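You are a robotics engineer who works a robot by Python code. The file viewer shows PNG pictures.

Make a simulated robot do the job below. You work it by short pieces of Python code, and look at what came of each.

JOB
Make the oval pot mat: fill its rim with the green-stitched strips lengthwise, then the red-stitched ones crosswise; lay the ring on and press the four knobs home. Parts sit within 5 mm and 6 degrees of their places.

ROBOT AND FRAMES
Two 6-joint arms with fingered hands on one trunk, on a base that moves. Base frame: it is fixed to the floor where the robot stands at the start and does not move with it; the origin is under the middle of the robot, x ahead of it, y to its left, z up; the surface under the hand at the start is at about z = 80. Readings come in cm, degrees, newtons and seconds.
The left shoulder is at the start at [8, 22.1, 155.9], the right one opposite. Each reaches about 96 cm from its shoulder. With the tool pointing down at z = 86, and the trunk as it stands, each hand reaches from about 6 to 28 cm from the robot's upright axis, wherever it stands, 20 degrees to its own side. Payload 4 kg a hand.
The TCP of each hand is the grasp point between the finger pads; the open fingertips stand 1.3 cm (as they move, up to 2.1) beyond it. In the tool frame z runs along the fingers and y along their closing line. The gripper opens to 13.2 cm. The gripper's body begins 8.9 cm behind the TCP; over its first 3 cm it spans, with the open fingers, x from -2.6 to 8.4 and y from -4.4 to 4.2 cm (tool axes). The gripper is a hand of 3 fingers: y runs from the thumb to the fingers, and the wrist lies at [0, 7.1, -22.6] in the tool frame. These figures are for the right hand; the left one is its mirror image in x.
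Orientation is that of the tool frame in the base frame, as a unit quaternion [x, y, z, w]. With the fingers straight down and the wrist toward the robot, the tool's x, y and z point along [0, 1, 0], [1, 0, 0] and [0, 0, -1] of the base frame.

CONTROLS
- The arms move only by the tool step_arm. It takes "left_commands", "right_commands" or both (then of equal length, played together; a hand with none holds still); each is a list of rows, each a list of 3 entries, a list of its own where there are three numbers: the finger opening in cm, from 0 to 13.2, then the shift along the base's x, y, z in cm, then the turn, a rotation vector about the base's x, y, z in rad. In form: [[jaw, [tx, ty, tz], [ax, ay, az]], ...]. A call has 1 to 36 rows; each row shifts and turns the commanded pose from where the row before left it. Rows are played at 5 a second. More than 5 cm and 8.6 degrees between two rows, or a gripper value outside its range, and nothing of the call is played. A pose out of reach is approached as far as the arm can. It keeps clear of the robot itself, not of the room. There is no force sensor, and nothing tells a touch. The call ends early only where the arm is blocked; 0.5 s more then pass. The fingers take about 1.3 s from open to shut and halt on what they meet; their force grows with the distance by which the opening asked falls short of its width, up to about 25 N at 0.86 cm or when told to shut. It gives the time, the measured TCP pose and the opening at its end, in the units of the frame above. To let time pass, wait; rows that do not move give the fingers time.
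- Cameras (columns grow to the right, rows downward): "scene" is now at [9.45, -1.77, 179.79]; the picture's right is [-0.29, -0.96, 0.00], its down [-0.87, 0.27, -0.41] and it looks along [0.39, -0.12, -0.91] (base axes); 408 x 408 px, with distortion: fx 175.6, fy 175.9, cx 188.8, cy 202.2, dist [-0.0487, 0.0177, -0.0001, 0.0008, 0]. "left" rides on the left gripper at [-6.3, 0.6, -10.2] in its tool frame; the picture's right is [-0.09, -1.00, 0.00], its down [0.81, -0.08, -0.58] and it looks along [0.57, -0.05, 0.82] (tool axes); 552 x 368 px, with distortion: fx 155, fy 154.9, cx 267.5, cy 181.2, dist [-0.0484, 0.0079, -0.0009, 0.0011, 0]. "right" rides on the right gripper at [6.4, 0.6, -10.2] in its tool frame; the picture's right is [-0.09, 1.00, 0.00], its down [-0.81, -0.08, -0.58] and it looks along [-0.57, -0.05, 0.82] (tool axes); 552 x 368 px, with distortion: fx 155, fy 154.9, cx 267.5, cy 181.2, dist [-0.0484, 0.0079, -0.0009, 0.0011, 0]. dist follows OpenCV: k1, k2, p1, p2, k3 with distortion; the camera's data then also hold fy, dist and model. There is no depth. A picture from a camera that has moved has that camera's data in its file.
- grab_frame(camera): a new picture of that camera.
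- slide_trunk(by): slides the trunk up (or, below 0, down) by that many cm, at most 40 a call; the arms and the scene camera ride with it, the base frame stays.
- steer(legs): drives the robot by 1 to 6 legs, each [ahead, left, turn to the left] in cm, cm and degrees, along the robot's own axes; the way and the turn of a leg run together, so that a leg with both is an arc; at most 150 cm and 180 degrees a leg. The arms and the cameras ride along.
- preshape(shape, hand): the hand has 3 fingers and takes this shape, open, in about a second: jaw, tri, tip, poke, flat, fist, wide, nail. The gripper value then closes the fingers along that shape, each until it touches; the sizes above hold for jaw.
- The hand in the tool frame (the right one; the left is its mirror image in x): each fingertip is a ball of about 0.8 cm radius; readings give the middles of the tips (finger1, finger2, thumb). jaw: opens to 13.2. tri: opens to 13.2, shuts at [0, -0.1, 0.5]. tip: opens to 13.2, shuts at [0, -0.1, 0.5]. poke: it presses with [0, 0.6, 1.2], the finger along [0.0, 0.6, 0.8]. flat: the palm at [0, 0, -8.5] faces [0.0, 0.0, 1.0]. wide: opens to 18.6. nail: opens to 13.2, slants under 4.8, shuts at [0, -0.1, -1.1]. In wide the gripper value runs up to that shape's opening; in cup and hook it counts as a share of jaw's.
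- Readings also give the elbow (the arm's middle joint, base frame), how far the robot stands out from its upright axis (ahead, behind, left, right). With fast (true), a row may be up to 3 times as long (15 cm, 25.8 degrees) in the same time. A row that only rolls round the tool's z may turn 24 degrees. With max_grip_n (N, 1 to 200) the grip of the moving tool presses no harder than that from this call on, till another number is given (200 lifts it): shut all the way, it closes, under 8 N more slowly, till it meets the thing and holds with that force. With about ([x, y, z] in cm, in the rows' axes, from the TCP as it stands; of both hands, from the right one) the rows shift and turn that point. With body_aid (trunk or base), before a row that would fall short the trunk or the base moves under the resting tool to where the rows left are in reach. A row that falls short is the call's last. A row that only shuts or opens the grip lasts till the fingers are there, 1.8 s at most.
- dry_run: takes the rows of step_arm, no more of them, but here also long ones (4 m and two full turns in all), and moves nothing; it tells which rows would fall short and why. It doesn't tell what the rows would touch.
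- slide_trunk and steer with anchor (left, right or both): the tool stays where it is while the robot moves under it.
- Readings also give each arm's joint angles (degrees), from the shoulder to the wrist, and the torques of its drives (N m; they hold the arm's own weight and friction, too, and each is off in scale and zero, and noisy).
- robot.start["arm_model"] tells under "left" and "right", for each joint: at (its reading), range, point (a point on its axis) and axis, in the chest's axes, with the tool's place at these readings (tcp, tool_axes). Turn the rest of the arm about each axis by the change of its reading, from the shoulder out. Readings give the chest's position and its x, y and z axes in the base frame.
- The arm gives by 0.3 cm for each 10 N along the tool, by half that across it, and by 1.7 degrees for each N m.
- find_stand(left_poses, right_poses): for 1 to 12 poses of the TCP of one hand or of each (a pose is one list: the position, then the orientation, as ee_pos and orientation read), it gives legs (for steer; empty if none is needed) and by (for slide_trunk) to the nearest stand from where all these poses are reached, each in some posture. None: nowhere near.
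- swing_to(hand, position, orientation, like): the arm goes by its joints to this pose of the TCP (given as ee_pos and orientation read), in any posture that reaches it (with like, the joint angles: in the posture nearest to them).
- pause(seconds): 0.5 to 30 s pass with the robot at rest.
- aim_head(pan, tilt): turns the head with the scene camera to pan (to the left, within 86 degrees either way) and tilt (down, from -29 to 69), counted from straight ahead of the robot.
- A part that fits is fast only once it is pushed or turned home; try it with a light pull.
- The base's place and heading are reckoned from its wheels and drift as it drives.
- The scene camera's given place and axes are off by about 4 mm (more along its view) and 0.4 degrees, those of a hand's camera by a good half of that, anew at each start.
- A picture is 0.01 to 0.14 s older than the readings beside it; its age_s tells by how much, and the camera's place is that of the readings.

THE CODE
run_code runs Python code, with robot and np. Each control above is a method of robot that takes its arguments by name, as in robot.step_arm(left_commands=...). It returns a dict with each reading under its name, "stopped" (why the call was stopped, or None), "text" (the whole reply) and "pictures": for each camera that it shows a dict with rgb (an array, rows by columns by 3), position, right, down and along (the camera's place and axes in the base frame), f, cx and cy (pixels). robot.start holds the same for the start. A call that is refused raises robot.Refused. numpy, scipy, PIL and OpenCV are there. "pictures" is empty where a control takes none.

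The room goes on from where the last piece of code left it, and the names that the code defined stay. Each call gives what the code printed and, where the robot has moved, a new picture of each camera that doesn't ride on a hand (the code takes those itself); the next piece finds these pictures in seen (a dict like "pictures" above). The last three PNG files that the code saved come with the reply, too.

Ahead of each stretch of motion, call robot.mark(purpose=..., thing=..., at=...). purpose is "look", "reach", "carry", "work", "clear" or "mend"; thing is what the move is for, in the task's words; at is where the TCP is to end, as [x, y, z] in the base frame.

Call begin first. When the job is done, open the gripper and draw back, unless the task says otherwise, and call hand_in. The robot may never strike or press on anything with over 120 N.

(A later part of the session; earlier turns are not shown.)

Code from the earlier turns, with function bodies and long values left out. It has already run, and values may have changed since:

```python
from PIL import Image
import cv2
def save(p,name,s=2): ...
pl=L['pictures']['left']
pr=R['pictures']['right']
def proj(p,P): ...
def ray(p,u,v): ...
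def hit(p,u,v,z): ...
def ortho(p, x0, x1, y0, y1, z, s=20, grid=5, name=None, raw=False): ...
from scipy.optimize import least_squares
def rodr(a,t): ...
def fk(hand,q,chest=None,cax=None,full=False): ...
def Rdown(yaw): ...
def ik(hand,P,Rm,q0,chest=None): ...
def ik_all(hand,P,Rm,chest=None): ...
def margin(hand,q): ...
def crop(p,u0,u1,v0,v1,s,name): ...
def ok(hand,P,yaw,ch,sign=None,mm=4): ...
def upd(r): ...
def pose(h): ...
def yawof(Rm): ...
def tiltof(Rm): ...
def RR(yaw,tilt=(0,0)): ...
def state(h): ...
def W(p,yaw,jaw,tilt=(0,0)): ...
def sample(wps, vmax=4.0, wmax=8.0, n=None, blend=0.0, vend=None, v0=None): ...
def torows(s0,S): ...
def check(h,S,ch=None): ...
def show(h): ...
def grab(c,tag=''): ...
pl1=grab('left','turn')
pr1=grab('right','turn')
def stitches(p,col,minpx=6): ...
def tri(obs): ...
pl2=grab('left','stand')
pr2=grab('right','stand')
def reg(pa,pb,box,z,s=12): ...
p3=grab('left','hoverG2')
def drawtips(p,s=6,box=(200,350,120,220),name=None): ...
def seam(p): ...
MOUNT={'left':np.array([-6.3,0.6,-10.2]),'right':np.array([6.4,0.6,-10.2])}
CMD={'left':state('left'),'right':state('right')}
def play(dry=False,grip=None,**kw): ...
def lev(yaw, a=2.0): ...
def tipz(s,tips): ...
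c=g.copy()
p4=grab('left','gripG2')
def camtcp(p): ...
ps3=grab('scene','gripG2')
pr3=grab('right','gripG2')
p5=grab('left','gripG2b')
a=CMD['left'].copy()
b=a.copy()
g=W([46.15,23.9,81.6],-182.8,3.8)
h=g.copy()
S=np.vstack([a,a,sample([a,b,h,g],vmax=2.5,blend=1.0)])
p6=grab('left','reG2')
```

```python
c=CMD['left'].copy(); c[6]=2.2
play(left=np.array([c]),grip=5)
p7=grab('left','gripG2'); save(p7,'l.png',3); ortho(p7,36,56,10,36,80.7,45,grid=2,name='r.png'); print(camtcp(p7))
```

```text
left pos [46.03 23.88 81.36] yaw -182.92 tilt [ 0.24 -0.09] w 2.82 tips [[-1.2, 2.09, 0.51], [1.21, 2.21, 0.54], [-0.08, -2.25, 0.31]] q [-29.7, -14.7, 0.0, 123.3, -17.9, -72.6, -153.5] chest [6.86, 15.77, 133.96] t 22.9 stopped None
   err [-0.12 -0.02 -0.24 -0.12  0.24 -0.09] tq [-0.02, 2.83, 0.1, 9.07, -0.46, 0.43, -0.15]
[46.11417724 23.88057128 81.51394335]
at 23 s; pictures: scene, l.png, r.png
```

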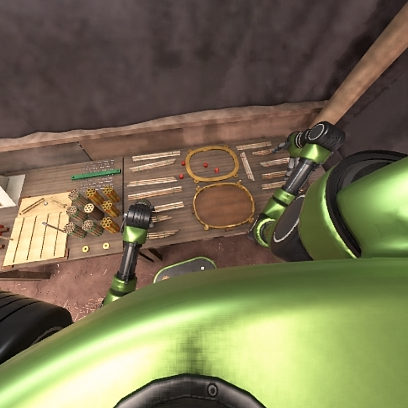

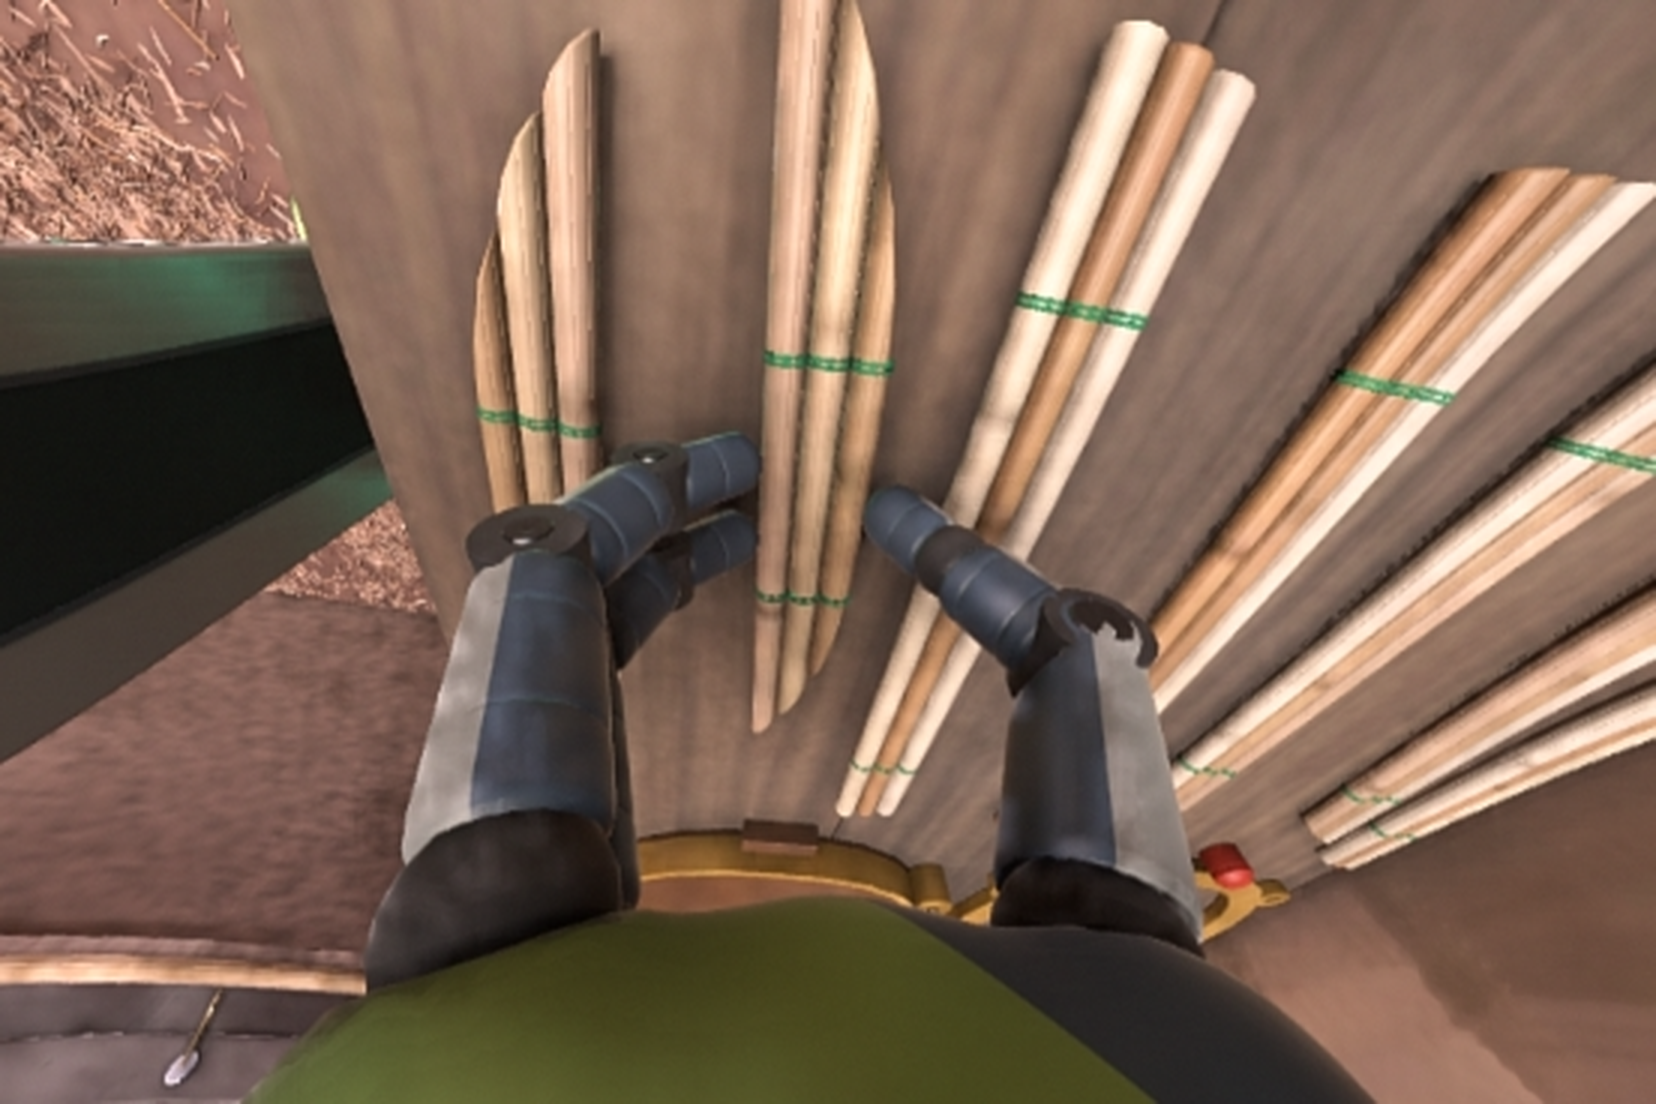

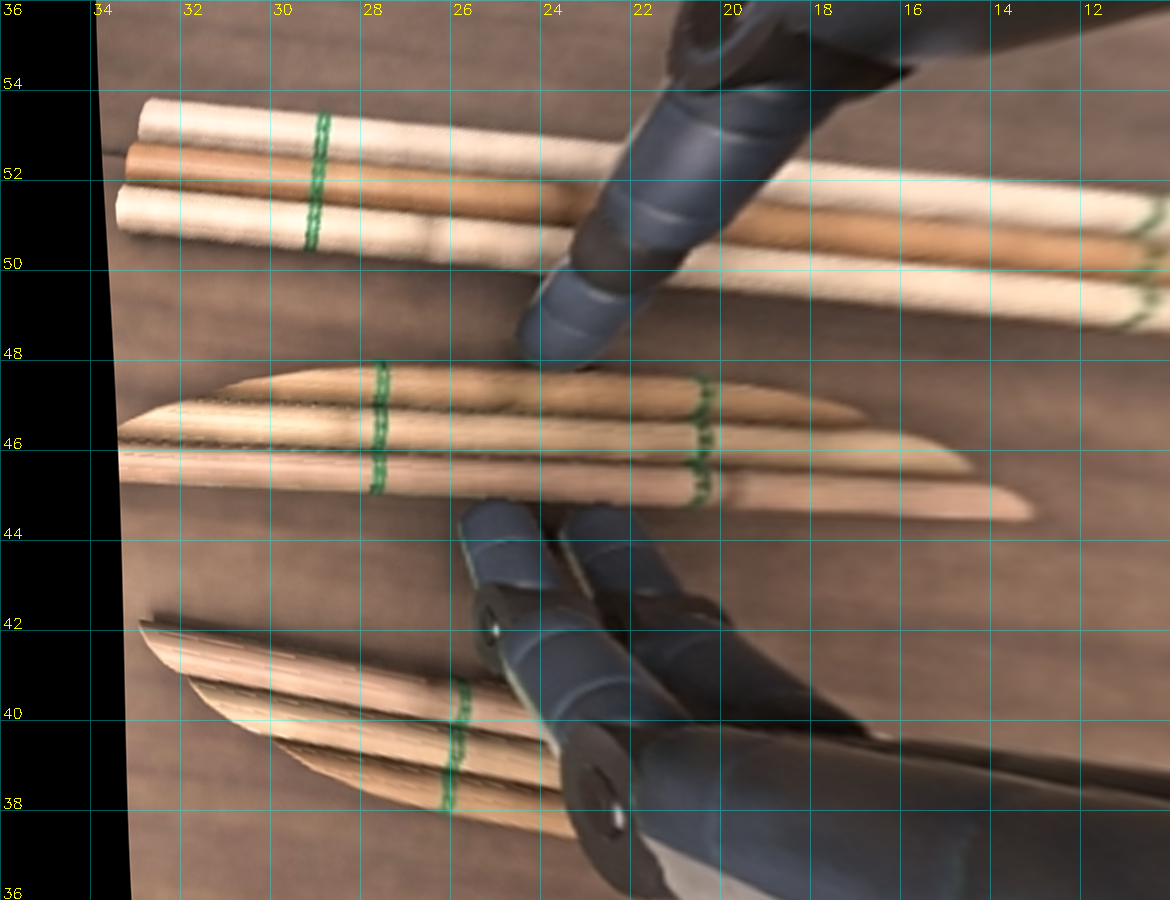

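```python
def zoomgrid(p,box,s,name=None):
    im=crop(p,*box,s,None).copy()
    for u in range((box[0]+4)//5*5,box[1],5):
        x=int((u+.5-box[0])*s); cv2.line(im,(x,0),(x,8),(0,255,255),1)
        if u%10==0: cv2.putText(im,str(u),(x-12,22),0,.45,(255,255,0),1)
    for v in range((box[2]+4)//5*5,box[3],5):
        y=int((v+.5-box[2])*s); cv2.line(im,(0,y),(8,y),(0,255,255),1)
        if v%10==0: cv2.putText(im,str(v),(10,y+4),0,.45,(255,255,0),1)
    if name: Image.fromarray(im).save(name)
    return im
zoomgrid(pr,(60,270,100,180),8,'r.png');zoomgrid(pr1,(230,370,160,270),10,'l.png');zoomgrid(p3,(200,350,220,310),10,'s.png');
```

```text
at 23 s; pictures: r.png, l.png, s.png
```

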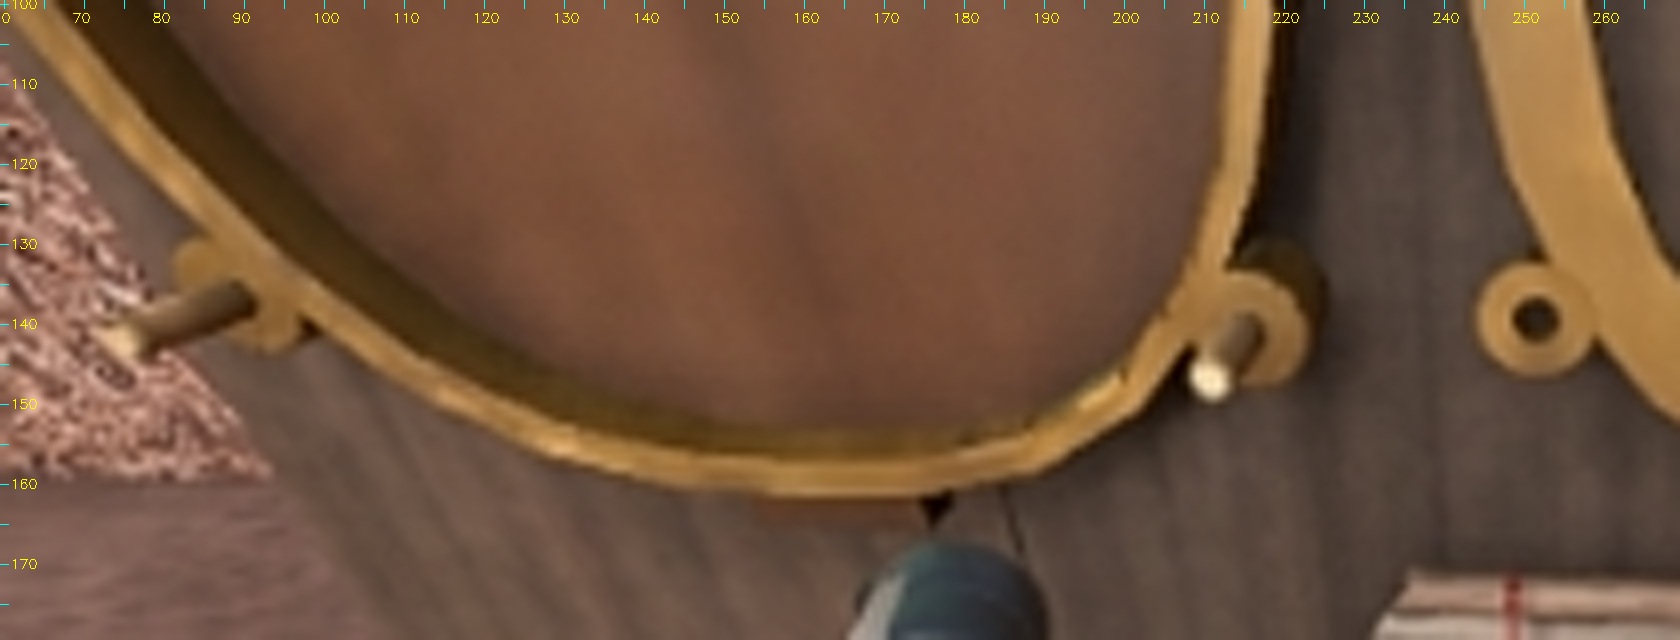

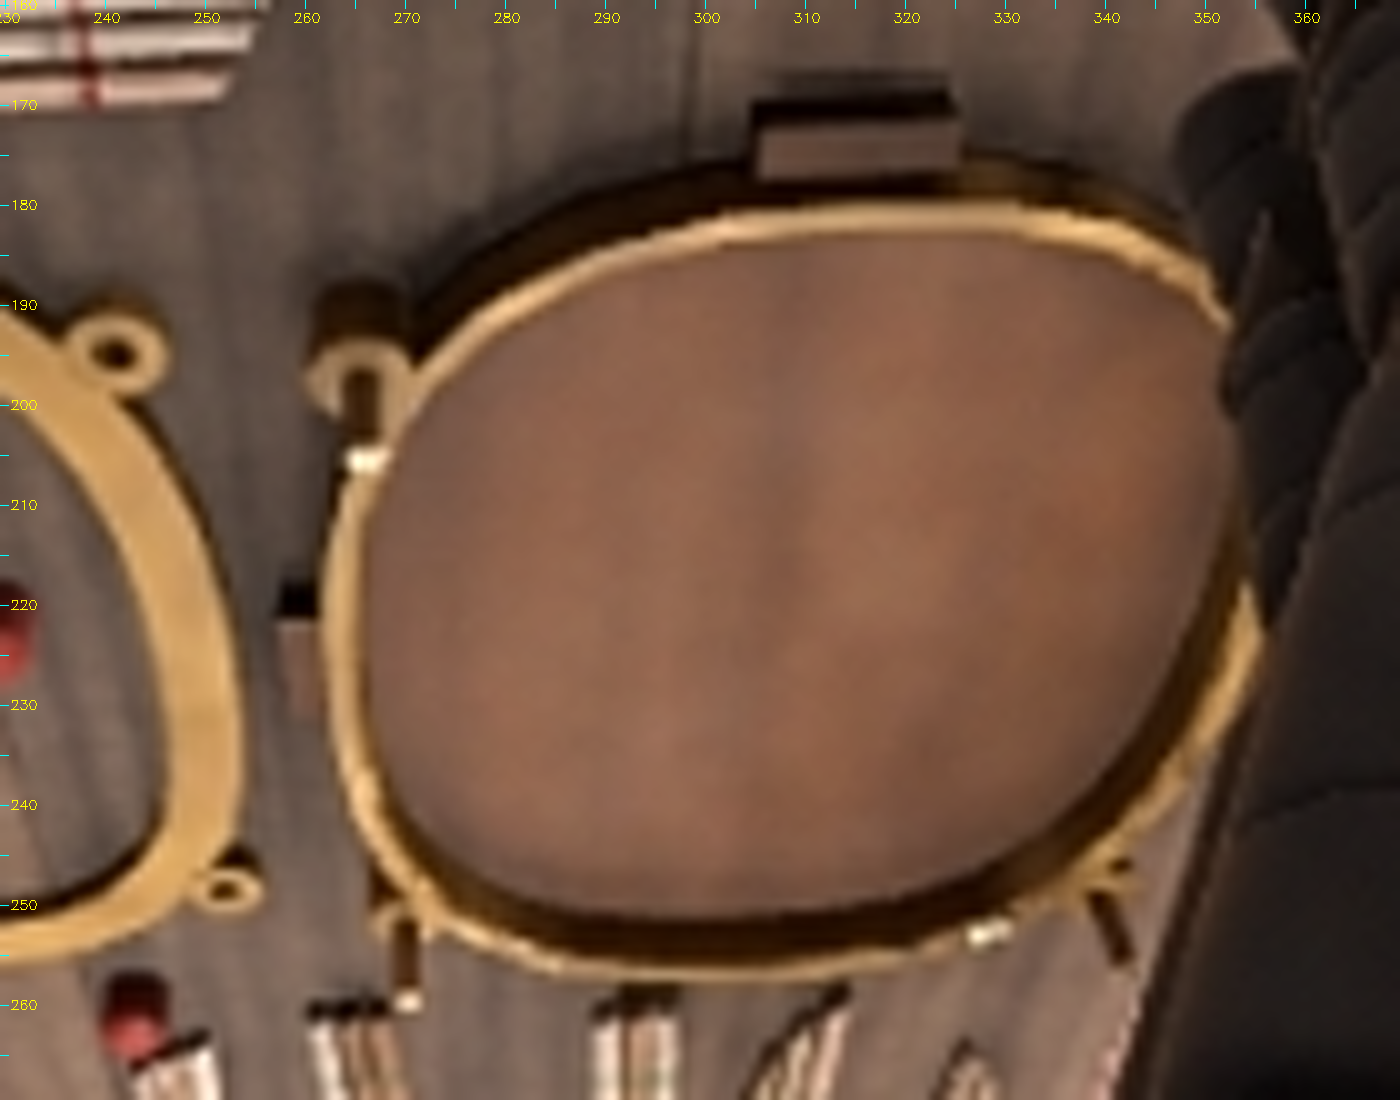

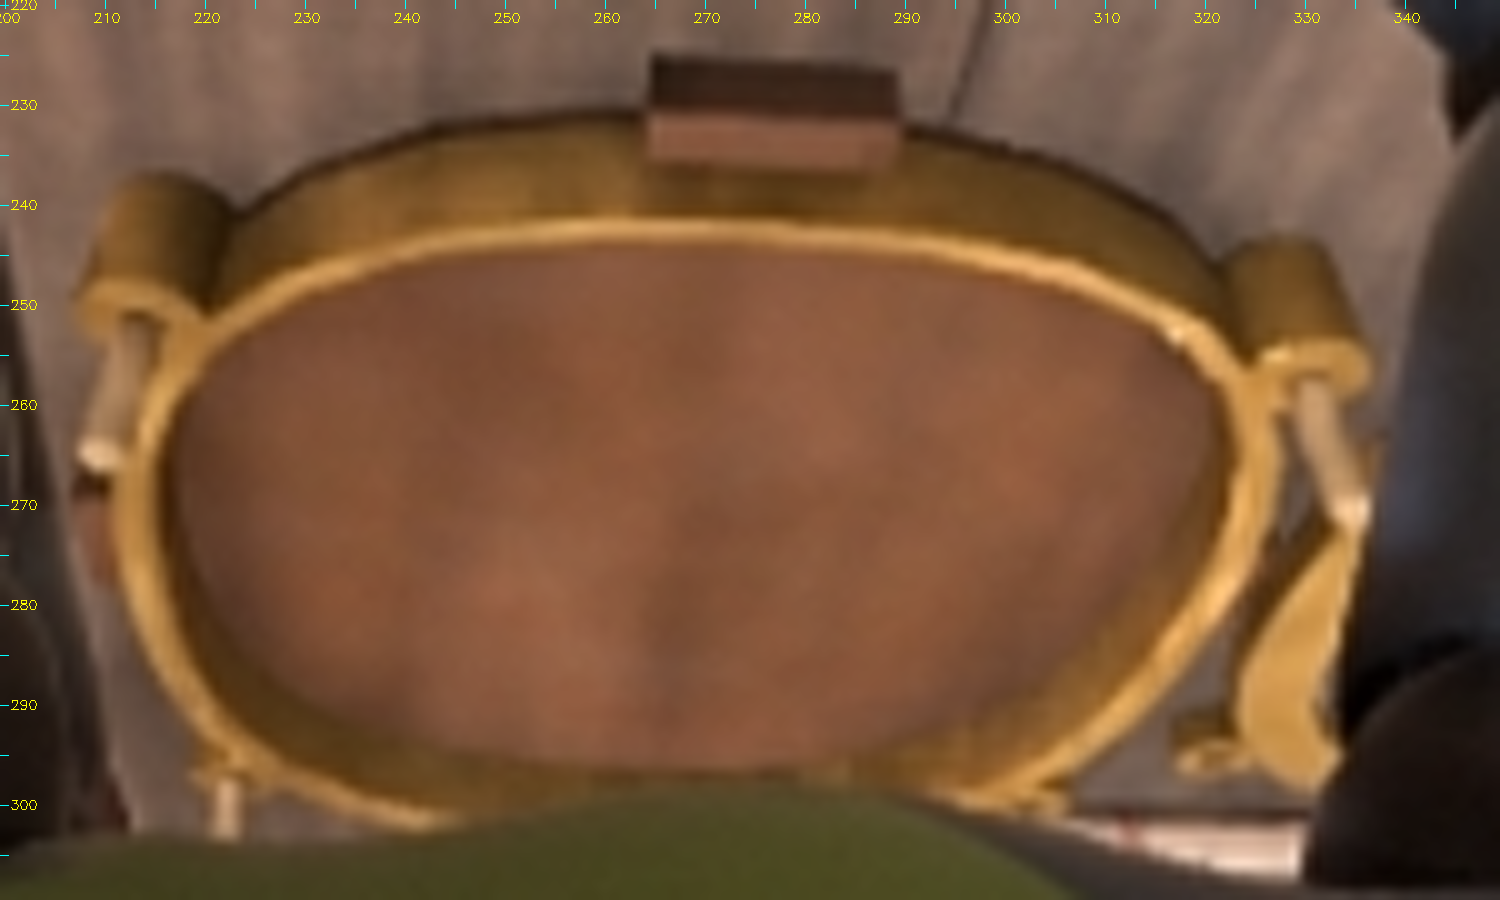

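```python
print('FR tip',tri([(pr,210.6,147.2),(pr1,266.0,205.5)]))
print('FR foot',tri([(pr,215.8,140.8),(pr1,265.6,197.6)]))
print('ring eye',tri([(pr,251.4,139.4),(pr1,241.0,195.0)]))
print('FL tip',tri([(p3,334.5,270.5),(pr1,270.3,259.7)]))
print('FL foot',tri([(p3,330.5,257.5),(pr1,269.8,251.8)]))
print('NL tip',tri([(p3,209.3,265.0),(pr1,342.5,256.3)]))
print('NL foot',tri([(p3,213.3,251.2),(pr1,339.2,248.8)]))
print('NR',hit(pr,74.7,142,84.9),hit(pr,89.3,136.6,82.5))
ortho(pr,29,60,-30,6,82.5,30,grid=2,name='r.png');ortho(p3,29,60,-30,6,82.5,30,grid=2,name='l.png');ortho(pr2,29,60,-30,6,82.5,30,grid=2,name='s.png');
```

```text
FR tip (array([ 52.08626065, -23.31705749,  84.4857816 ]), [array([-0.5, -0.1]), array([-0.3, -0.1])])
FR foot (array([ 52.17205469, -23.29508156,  82.11988408]), [array([-0.4, -0.1]), array([-0.3, -0.1])])
ring eye (array([ 57.40101175, -24.03185237,  80.94662924]), [array([-0.2, -0.1]), array([-0.2, -0. ])])
FL tip (array([54.96812324, -2.60227397, 84.33207012]), [array([0.5, 0.2]), array([ 0.2, -0.2])])
FL foot (array([55.0545069 , -2.71592843, 82.05102747]), [array([0.4, 0.1]), array([ 0.2, -0.1])])
NL tip (array([35.23034359,  0.2197276 , 84.33368738]), [array([ 0.5, -0.3]), array([0.3, 0.1])])
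NL foot (array([35.26789732,  0.25950795, 82.04853349]), [array([ 0.7, -0.3]), array([0.4, 0.1])])
NR [ 33.34101338 -20.37910226  84.9       ] [ 33.07603064 -20.41779568  82.5       ]
at 23 s; pictures: r.png, l.png, s.png
```

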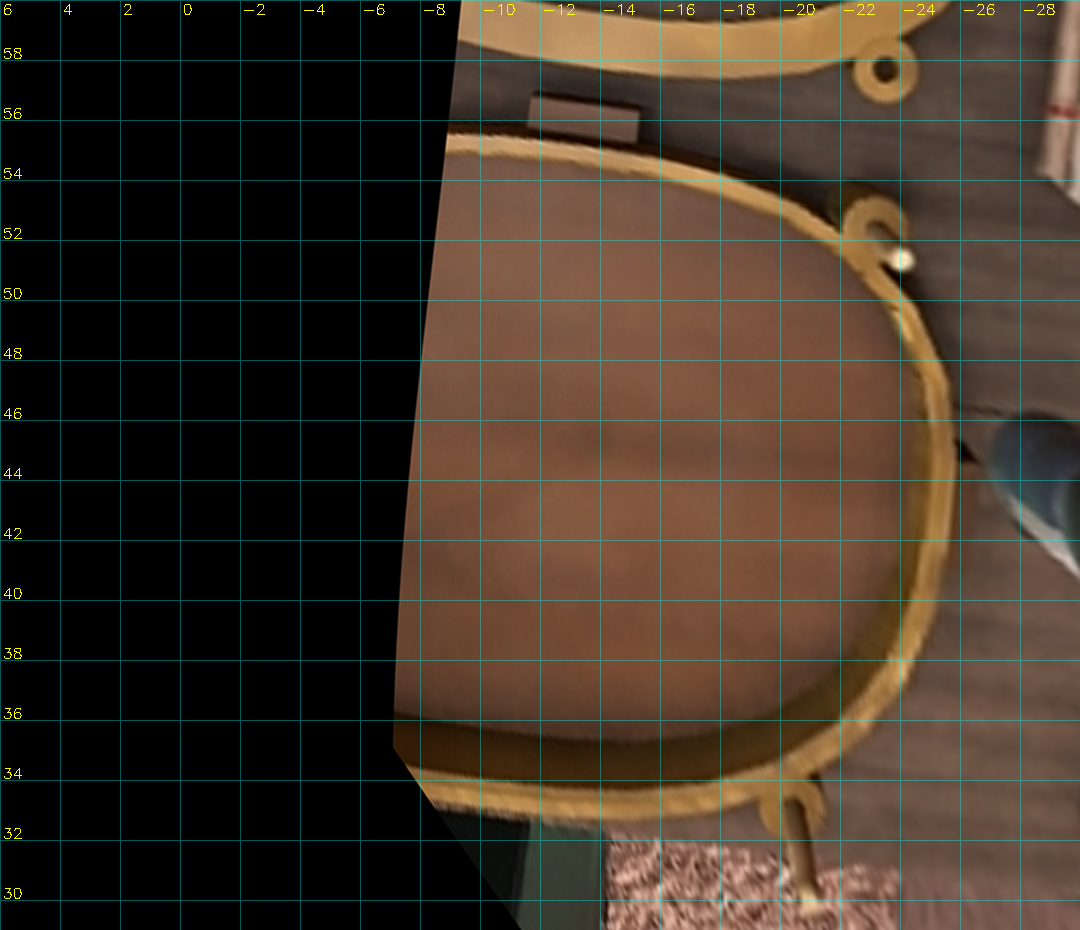

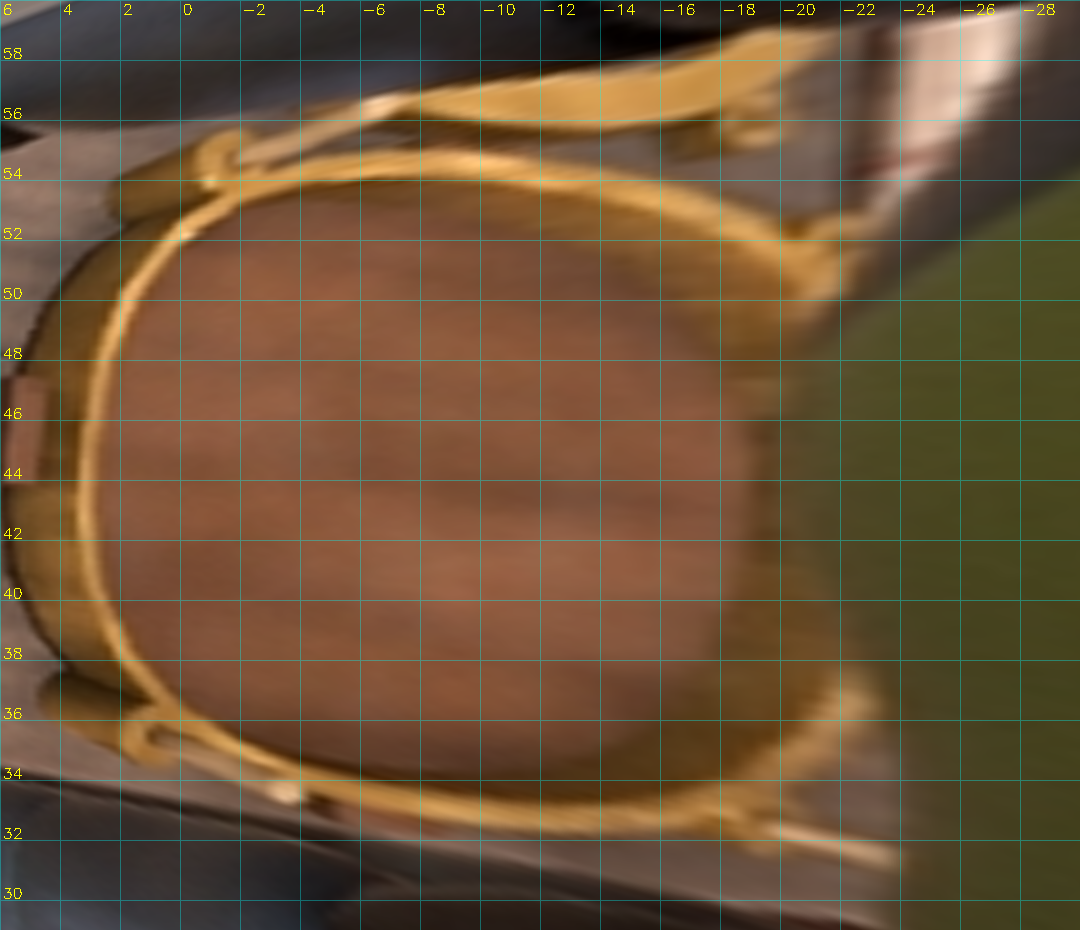

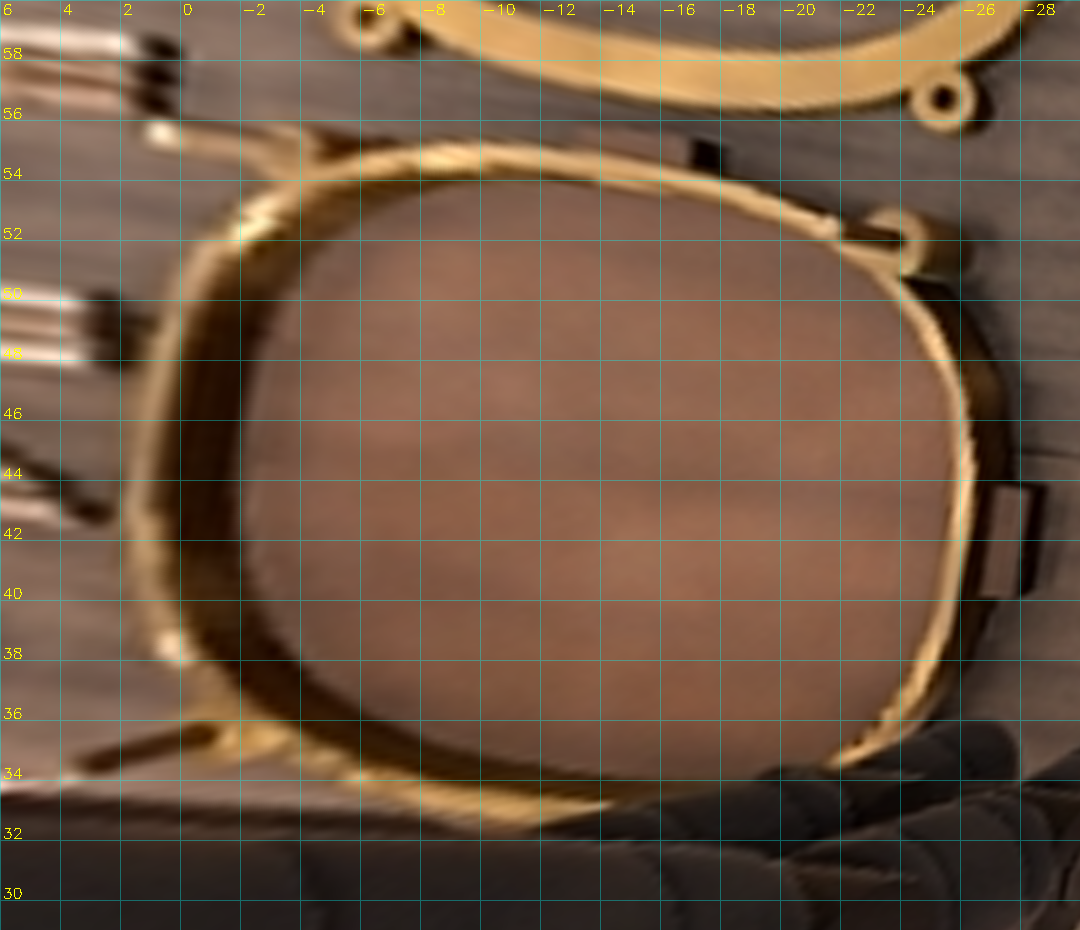

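```python
from scipy.ndimage import map_coordinates, gaussian_filter1d
def samp(p,P):
    uv=proj(p,P); im=p['rgb'].astype(float); bad=~((uv[...,0]>0)&(uv[...,0]<im.shape[1]-1)&(uv[...,1]>0)&(uv[...,1]<im.shape[0]-1))
    uv=np.nan_to_num(uv)
    out=np.stack([map_coordinates(im[...,k],[uv[...,1],uv[...,0]],order=3,mode='nearest') for k in range(3)],-1); out[bad]=np.nan
    return out
def frame(c,ang):
    a=np.radians(ang); return np.array([np.cos(a),np.sin(a),0]),np.array([-np.sin(a),np.cos(a),0])   # across (u), along (v)
def local(p,c,ang,z,tr,sr,s=40,name=None,lines=(),slines=(),Rm=None):
    # picture in a part's own axes: up = across(+u), left = along(+v)
    u,v=frame(c,ang); O=np.array([c[0],c[1],z])
    if Rm is not None: u,v=Rm
    T=tr[1]-(np.arange(int((tr[1]-tr[0])*s))+.5)/s; Sx=sr[1]-(np.arange(int((sr[1]-sr[0])*s))+.5)/s
    uv=np.nan_to_num(proj(p,O+T[:,None,None]*u+Sx[None,:,None]*v),nan=-99).astype(np.float32)
    im=cv2.remap(p['rgb'],uv[...,0],uv[...,1],cv2.INTER_CUBIC); ov=im.copy()
    for t in lines: cv2.line(ov,(0,int((tr[1]-t)*s)),(im.shape[1],int((tr[1]-t)*s)),(0,255,255),1)
    for t in slines: cv2.line(ov,(int((sr[1]-t)*s),0),(int((sr[1]-t)*s),im.shape[0]),(0,255,255),1)
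    im=cv2.addWeighted(ov,.55,im,.45,0)
    for t in range(int(np.ceil(tr[0])),int(tr[1])+1):
        y=int((tr[1]-t)*s); cv2.line(im,(0,y),(8,y),(255,255,0),1); cv2.putText(im,str(t),(10,y+4),0,.4,(255,255,0),1)
    for t in range(int(np.ceil(sr[0])),int(sr[1])+1):
        x=int((sr[1]-t)*s); cv2.line(im,(x,0),(x,8),(255,255,0),1); cv2.putText(im,str(t),(x-8,20),0,.4,(255,255,0),1)
    if name: Image.fromarray(im).save(name)
    return im
def subpk(y,x):
    i=int(np.nanargmax(y))
    if 0<i<len(y)-1:
        d=(y[i-1]-y[i+1])/(2*(y[i-1]-2*y[i]+y[i+1])+1e-12); return x[i]+d*(x[1]-x[0]),y[i]
    return np.nan,0
def fitstrip(p,c,ang,z,half=12,col='g',st=None,sides=(-1,1),hw=1.45,ztop=None,verbose=True,uvx=None,win=0.45):
    u,v=frame(c,ang) if uvx is None else uvx; O=np.array([c[0],c[1],z]); n=np.cross(u,v)
    T=np.arange(-2.4,2.4,.02); E={-1:[],1:[]}
    for s0 in np.arange(-half+.5,half-.49,1.0):
        I=samp(p,O+T[:,None,None]*u+(s0+np.linspace(-.4,.4,5))[None,:,None]*v)
        if np.isnan(I).any(): continue
        I=I.mean(1); g=gaussian_filter1d(I[:,0]*.6+I[:,1]*.4,2,order=1)
        for sd in sides:
            m=np.abs(T-sd*hw)<win; o=(T*sd>hw-.6)&(T*sd<hw+.6)
            if (I[o,2]>I[o,0]*.93).any() and (I[o][I[o,2]>I[o,0]*.93].mean()<130): continue   # finger in the way
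            t,a=subpk(-sd*g[m],T[m])
            if a>.5: E[sd].append((s0,t))
    A=[];b=[]
    for sd in sides:
        for s0,t in E[sd]: A.append([1,s0,sd]);b.append(t)
    A=np.array(A,float);b=np.array(b)
    if len(sides)==1: b=b-A[:,2]*hw; A=A[:,:2]
    r=least_squares(lambda x:A@x-b,np.linalg.lstsq(A,b,rcond=None)[0],loss='cauchy',f_scale=.03); x=r.x
    ds=[]
    if st is not None:
        for sd in (-1,1):
            Sx=sd*st+np.arange(-1.2,1.2,.02)
            I=samp(p,O+n*((ztop-z) if ztop else .35)+(x[0]+x[1]*sd*st+np.linspace(-1.1,1.1,23))[:,None,None]*u+Sx[None,:,None]*v)
            if np.isnan(I).mean()>.2: ds.append(np.nan); continue
            I=np.nanmean(I,0); w=(I[:,1]-I[:,0])/(I[:,1]+I[:,0]); w=w if col=='g' else -w
            w=np.nan_to_num(w-np.nanmedian(w)); 
            if w.max()<.04: ds.append(np.nan); continue
            w=np.clip(w-.3*w.max(),0,None); ds.append((w*Sx).sum()/w.sum())
    if st is None or np.isnan(ds).all(): sc=0
    else: sc=np.nanmean([ds[0]+st,ds[1]-st])
    cc=O+(x[0]+x[1]*sc)*u+sc*v; a=ang-np.degrees(np.arctan(x[1]))
    if verbose: print('c',cc.round(2),'ang %.2f'%a,'w %.2f'%(2*x[2] if len(x)>2 else 0),'n',len(b),'mad %.3f'%np.median(np.abs(r.fun)),'stitch',np.round(ds,2),'dt %.2f ds %.2f'%(x[0],sc))
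    return cc,a
fitstrip(p7,[46.3,23.9],-2.4,80.45,half=9,st=3.55,sides=(-1,)); fitstrip(p7,[46.3,23.9],-2.4,80.45,half=3,st=3.55)
fitstrip(p7,[50.95,20],-5.7,80.45,half=12,st=9.1)
for p in (pl,pl1,pl2,p3): fitstrip(p,[50.2,19.9],-6,80.45,half=12,st=9.1)
for p in (pl,pl1,pl2): fitstrip(p,[59.5,18.4],-6,80.45,half=12,st=9.4)
```

```text
c [46.33 24.01 80.45] ang -2.41 w 0.00 n 15 mad 0.008 stitch [-3.44  3.66] dt 0.03 ds 0.11
c [46.32 24.01 80.45] ang -2.39 w 2.90 n 8 mad 0.009 stitch [-3.44  3.66] dt 0.02 ds 0.11
c [51.21 19.77 80.45] ang -5.50 w 3.03 n 42 mad 0.007 stitch [-9.4  9. ] dt 0.28 ds -0.20
c [49.91 20.04 80.45] ang -5.82 w 2.88 n 48 mad 0.011 stitch [-8.99   nan] dt -0.30 ds 0.11
c [50.34 19.86 80.45] ang -6.04 w 2.91 n 48 mad 0.008 stitch [-9.09  9.05] dt 0.14 ds -0.02
c [50.16 19.88 80.45] ang -5.98 w 2.91 n 48 mad 0.004 stitch [-9.11  9.05] dt -0.04 ds -0.03
c [50.38 19.89 80.45] ang -5.87 w 2.93 n 34 mad 0.008 stitch [-9.1  nan] dt 0.18 ds 0.00
c [59.3  18.56 80.45] ang -6.16 w 2.81 n 42 mad 0.008 stitch [ nan 9.54] dt -0.22 ds 0.14
c [59.72 18.31 80.45] ang -6.03 w 2.96 n 48 mad 0.010 stitch [-9.47  9.35] dt 0.23 ds -0.06
c [59.56 18.32 80.45] ang -5.91 w 2.95 n 48 mad 0.008 stitch [-9.49  9.35] dt 0.06 ds -0.07
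at 23 s; pictures: none, as the robot has not moved
```

```python
def camR(p):
    M=np.array([p['right'],p['down'],p['along']]).T; U,_,Vt=np.linalg.svd(M); return U@Vt
def tocam(p,c,ang):
    u,v=frame(c,ang); Rc=camR(p); return Rc.T@(c-p['position']),Rc.T@u,Rc.T@v
def fromcam(p,H):
    Rc=camR(p); return p['position']+Rc@H[0],Rc@H[1],Rc@H[2]
c,a=fitstrip(p7,[46.32,24.0],-2.4,80.45,half=9,st=3.55,sides=(-1,)); H=tocam(p7,c,a)
RIM=np.array([43.72,-11.55,-8.1])
def rimpt(t,s,z=0): 
    u,v=frame(0,RIM[2]); return np.array([RIM[0],RIM[1],z])+t*u+s*v
robot.mark(purpose='carry',thing='green-stitched strip (far edge piece)',at=list(rimpt(8.9,0,82.5)))
a0=CMD['left'].copy(); a1=a0.copy(); a1[2]+=0.6; a2=a0.copy(); a2[2]+=1.6
up=a0.copy(); up[2]=87.5; up[1]-=2
hv=W(rimpt(8.2,0,87.5),-188.5,2.2)
S=np.vstack([a1,a2,sample([a2,up,hv],vmax=4,blend=4)])
check('left',S); play(left=S)
p8=grab('left','hoverRim'); save(p8,'l.png',3)
c,u,v=fromcam(p8,H); print(c,u,v); fitstrip(p8,c,np.degrees(np.arctan2(u[1],u[0])),c[2],half=9,st=3.55,sides=(-1,),uvx=(u,v))
local(p8,RIM,RIM[2],82.08,(-13,13),(-17,13),44,'r.png',lines=(-10.5,0,10.5),slines=(-13.7,0));
```

```text
c [46.33 24.01 80.45] ang -2.41 w 0.00 n 15 mad 0.006 stitch [-3.54  3.56] dt 0.01 ds 0.01
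left margin 17 elbow min 71 q5 -87..-74 q6 -155..-131 maxstep 8
left pos [ 51.74 -12.67  87.39] yaw -188.35 tilt [-0.15  0.17] w 2.15 tips [[-1.21, 1.86, 0.61], [1.16, 1.91, 0.49], [-0.02, -2.01, 0.41]] q [-58.9, 33.3, 0.0, 71.9, -30.3, -78.7, -130.5] chest [6.89, 15.61, 133.97] t 26.4 stopped None
   err [-0.1   0.04 -0.11  0.15 -0.15  0.17] tq [-0.35, 14.69, 0.97, 10.13, -0.5, 0.53, -0.15]
[ 51.85268847 -12.7370047   86.30300051] [ 9.90489510e-01 -1.37588261e-01 -1.67202215e-05] [ 0.13758479  0.99046538 -0.00698232]
c [ 51.83 -12.93  86.3 ] ang -6.15 w 0.00 n 12 mad 0.172 stitch [ nan 3.35] dt -0.00 ds -0.20
at 26 s; pictures: scene, l.png, r.png
```

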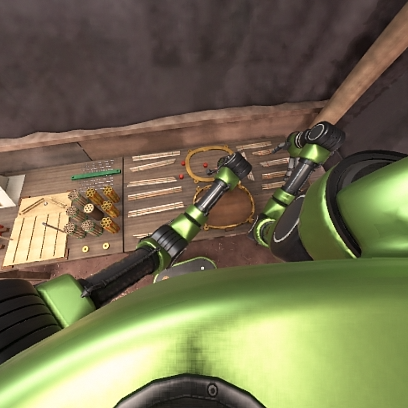

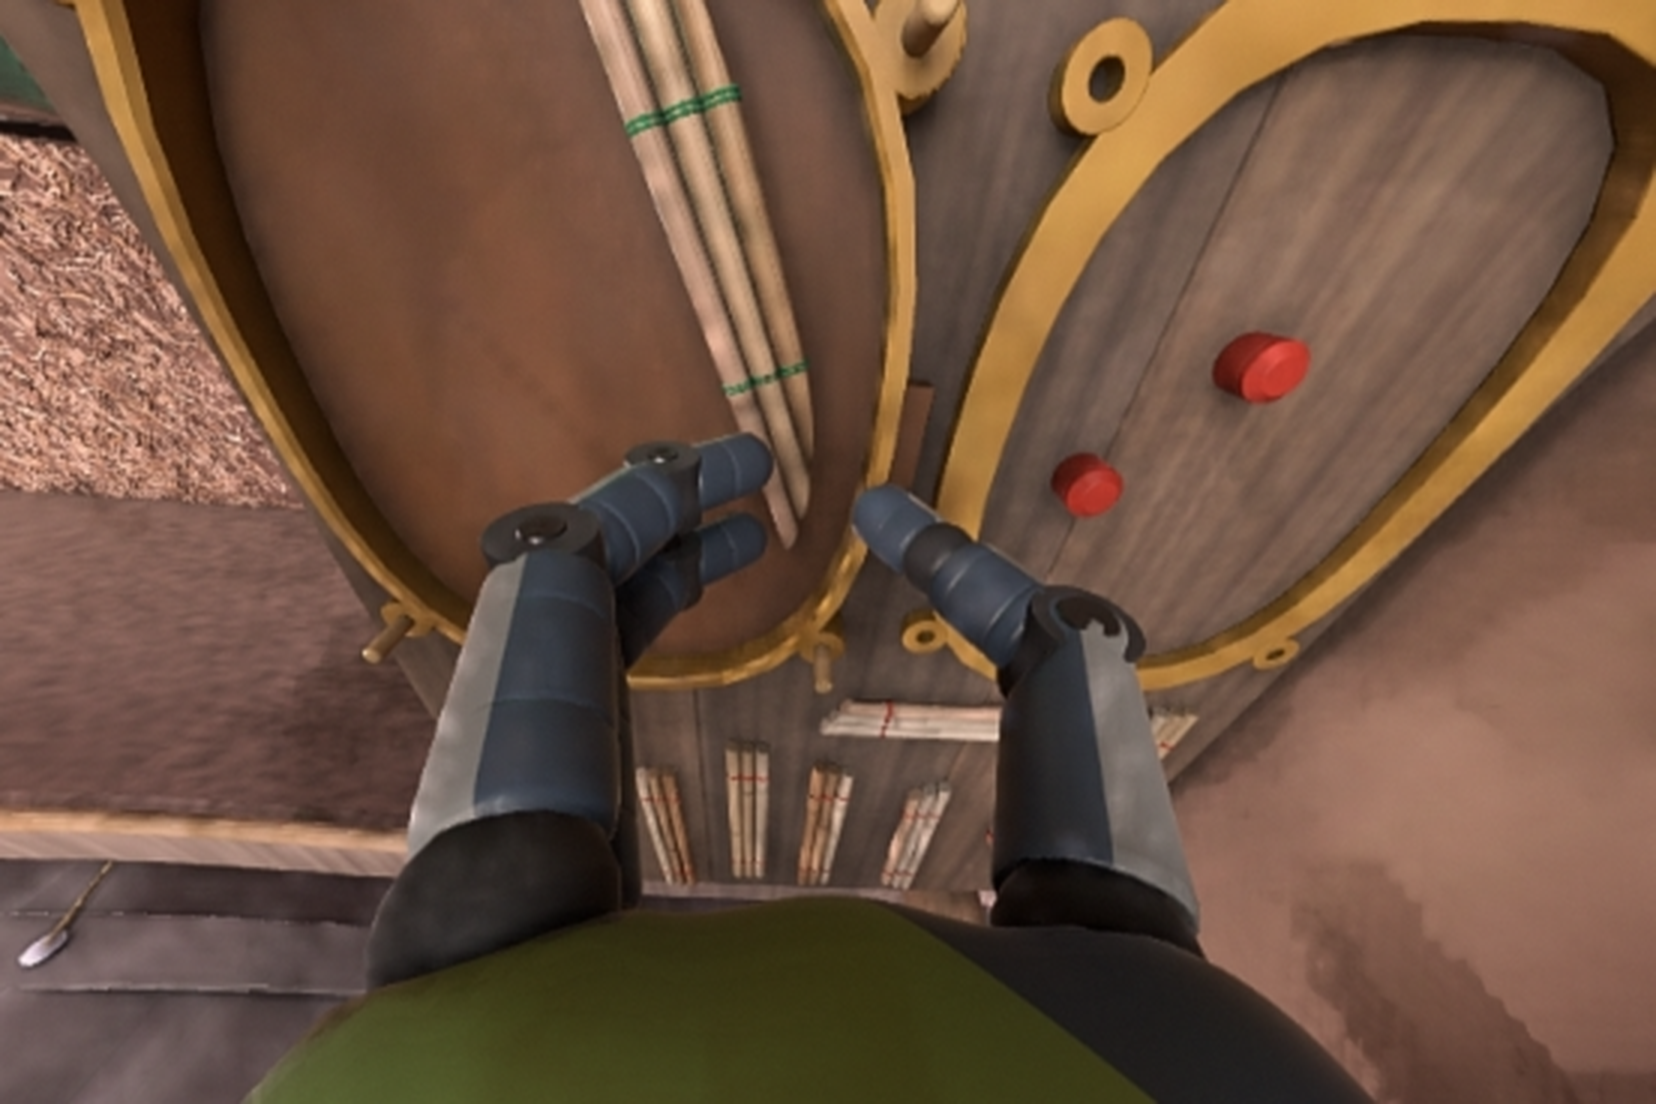

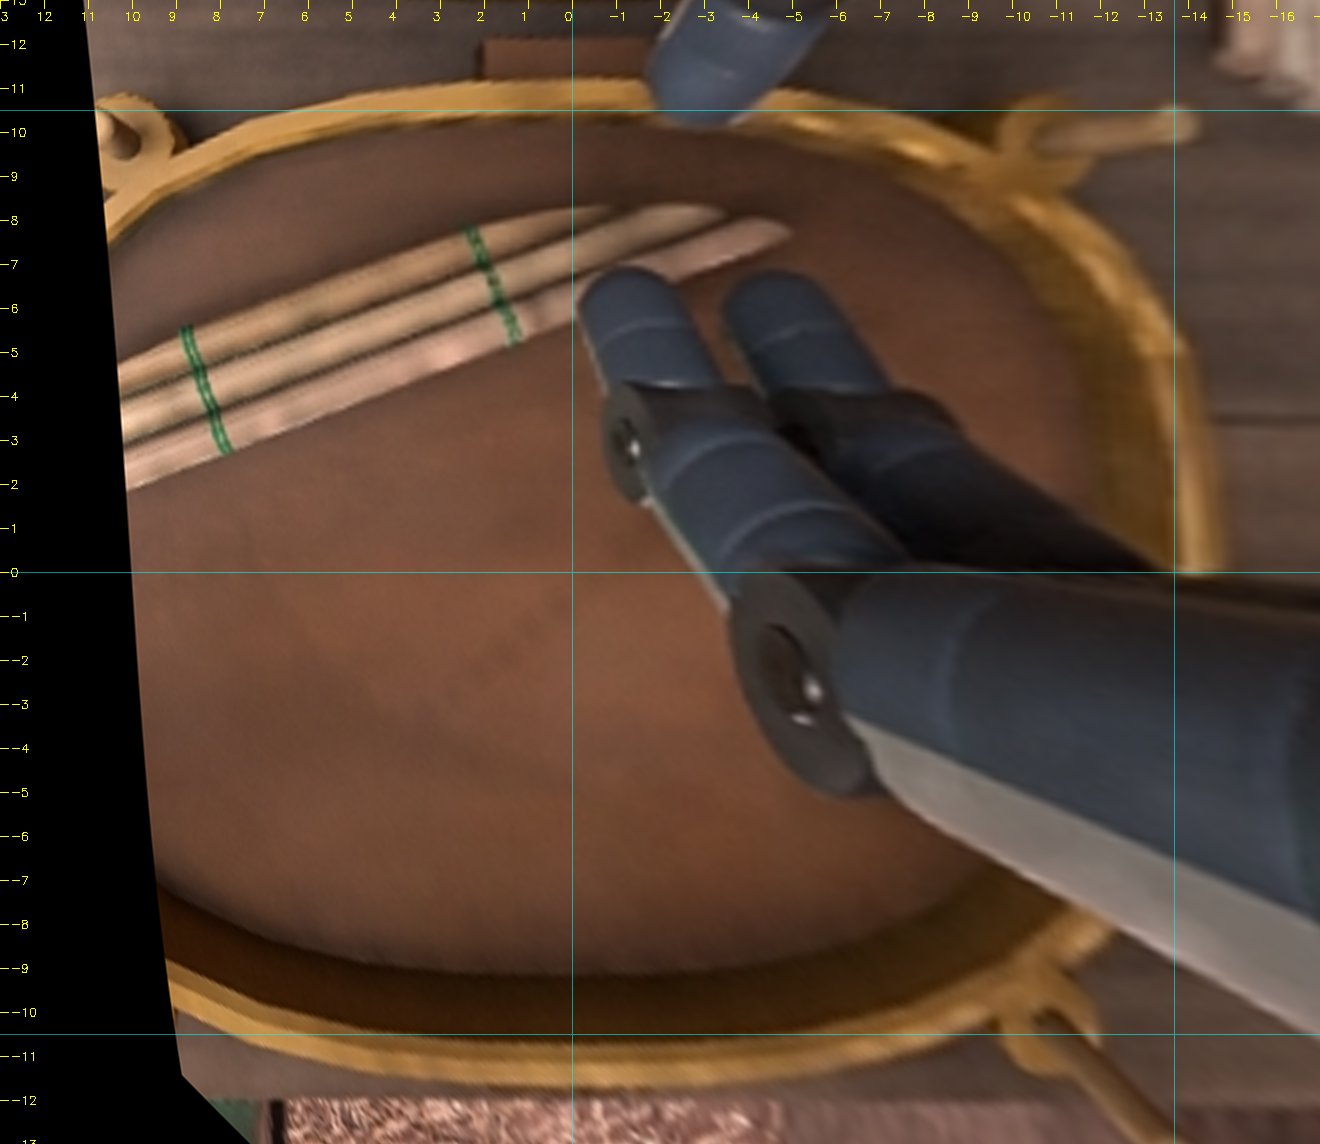

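```python
ps4=grab('scene','fell'); crop(ps4,120,280,130,250,8,'s.png')
pr4=grab('right','fell'); zoomgrid(pr4,(230,370,160,280),9,'r.png')
print(stitches(p8,'g',8)); 
for z in (81.2,81.6,82,82.4): print(z,[hit(p8,u,v,z).round(2) for u,v in ((227.5,36.8),(255,126))])
```

```text
[(np.float64(4.768197279251409), np.float64(24.620164613695255), 159), (np.float64(227.55201140740823), np.float64(35.834735473548974), 231), (np.float64(254.94128380076643), np.float64(125.62016598622267), 78), (np.float64(419.0198319807457), np.float64(364.53617920383374), 13)]
81.2 [array([48.86, -3.77, 81.2 ]), array([ 50.38, -10.96,  81.2 ])]
81.6 [array([48.93, -3.84, 81.6 ]), array([ 50.42, -10.85,  81.6 ])]
82 [array([49.01, -3.9 , 82.  ]), array([ 50.46, -10.74,  82.  ])]
82.4 [array([49.08, -3.97, 82.4 ]), array([ 50.5 , -10.63,  82.4 ])]
at 26 s; pictures: s.png, r.png
```

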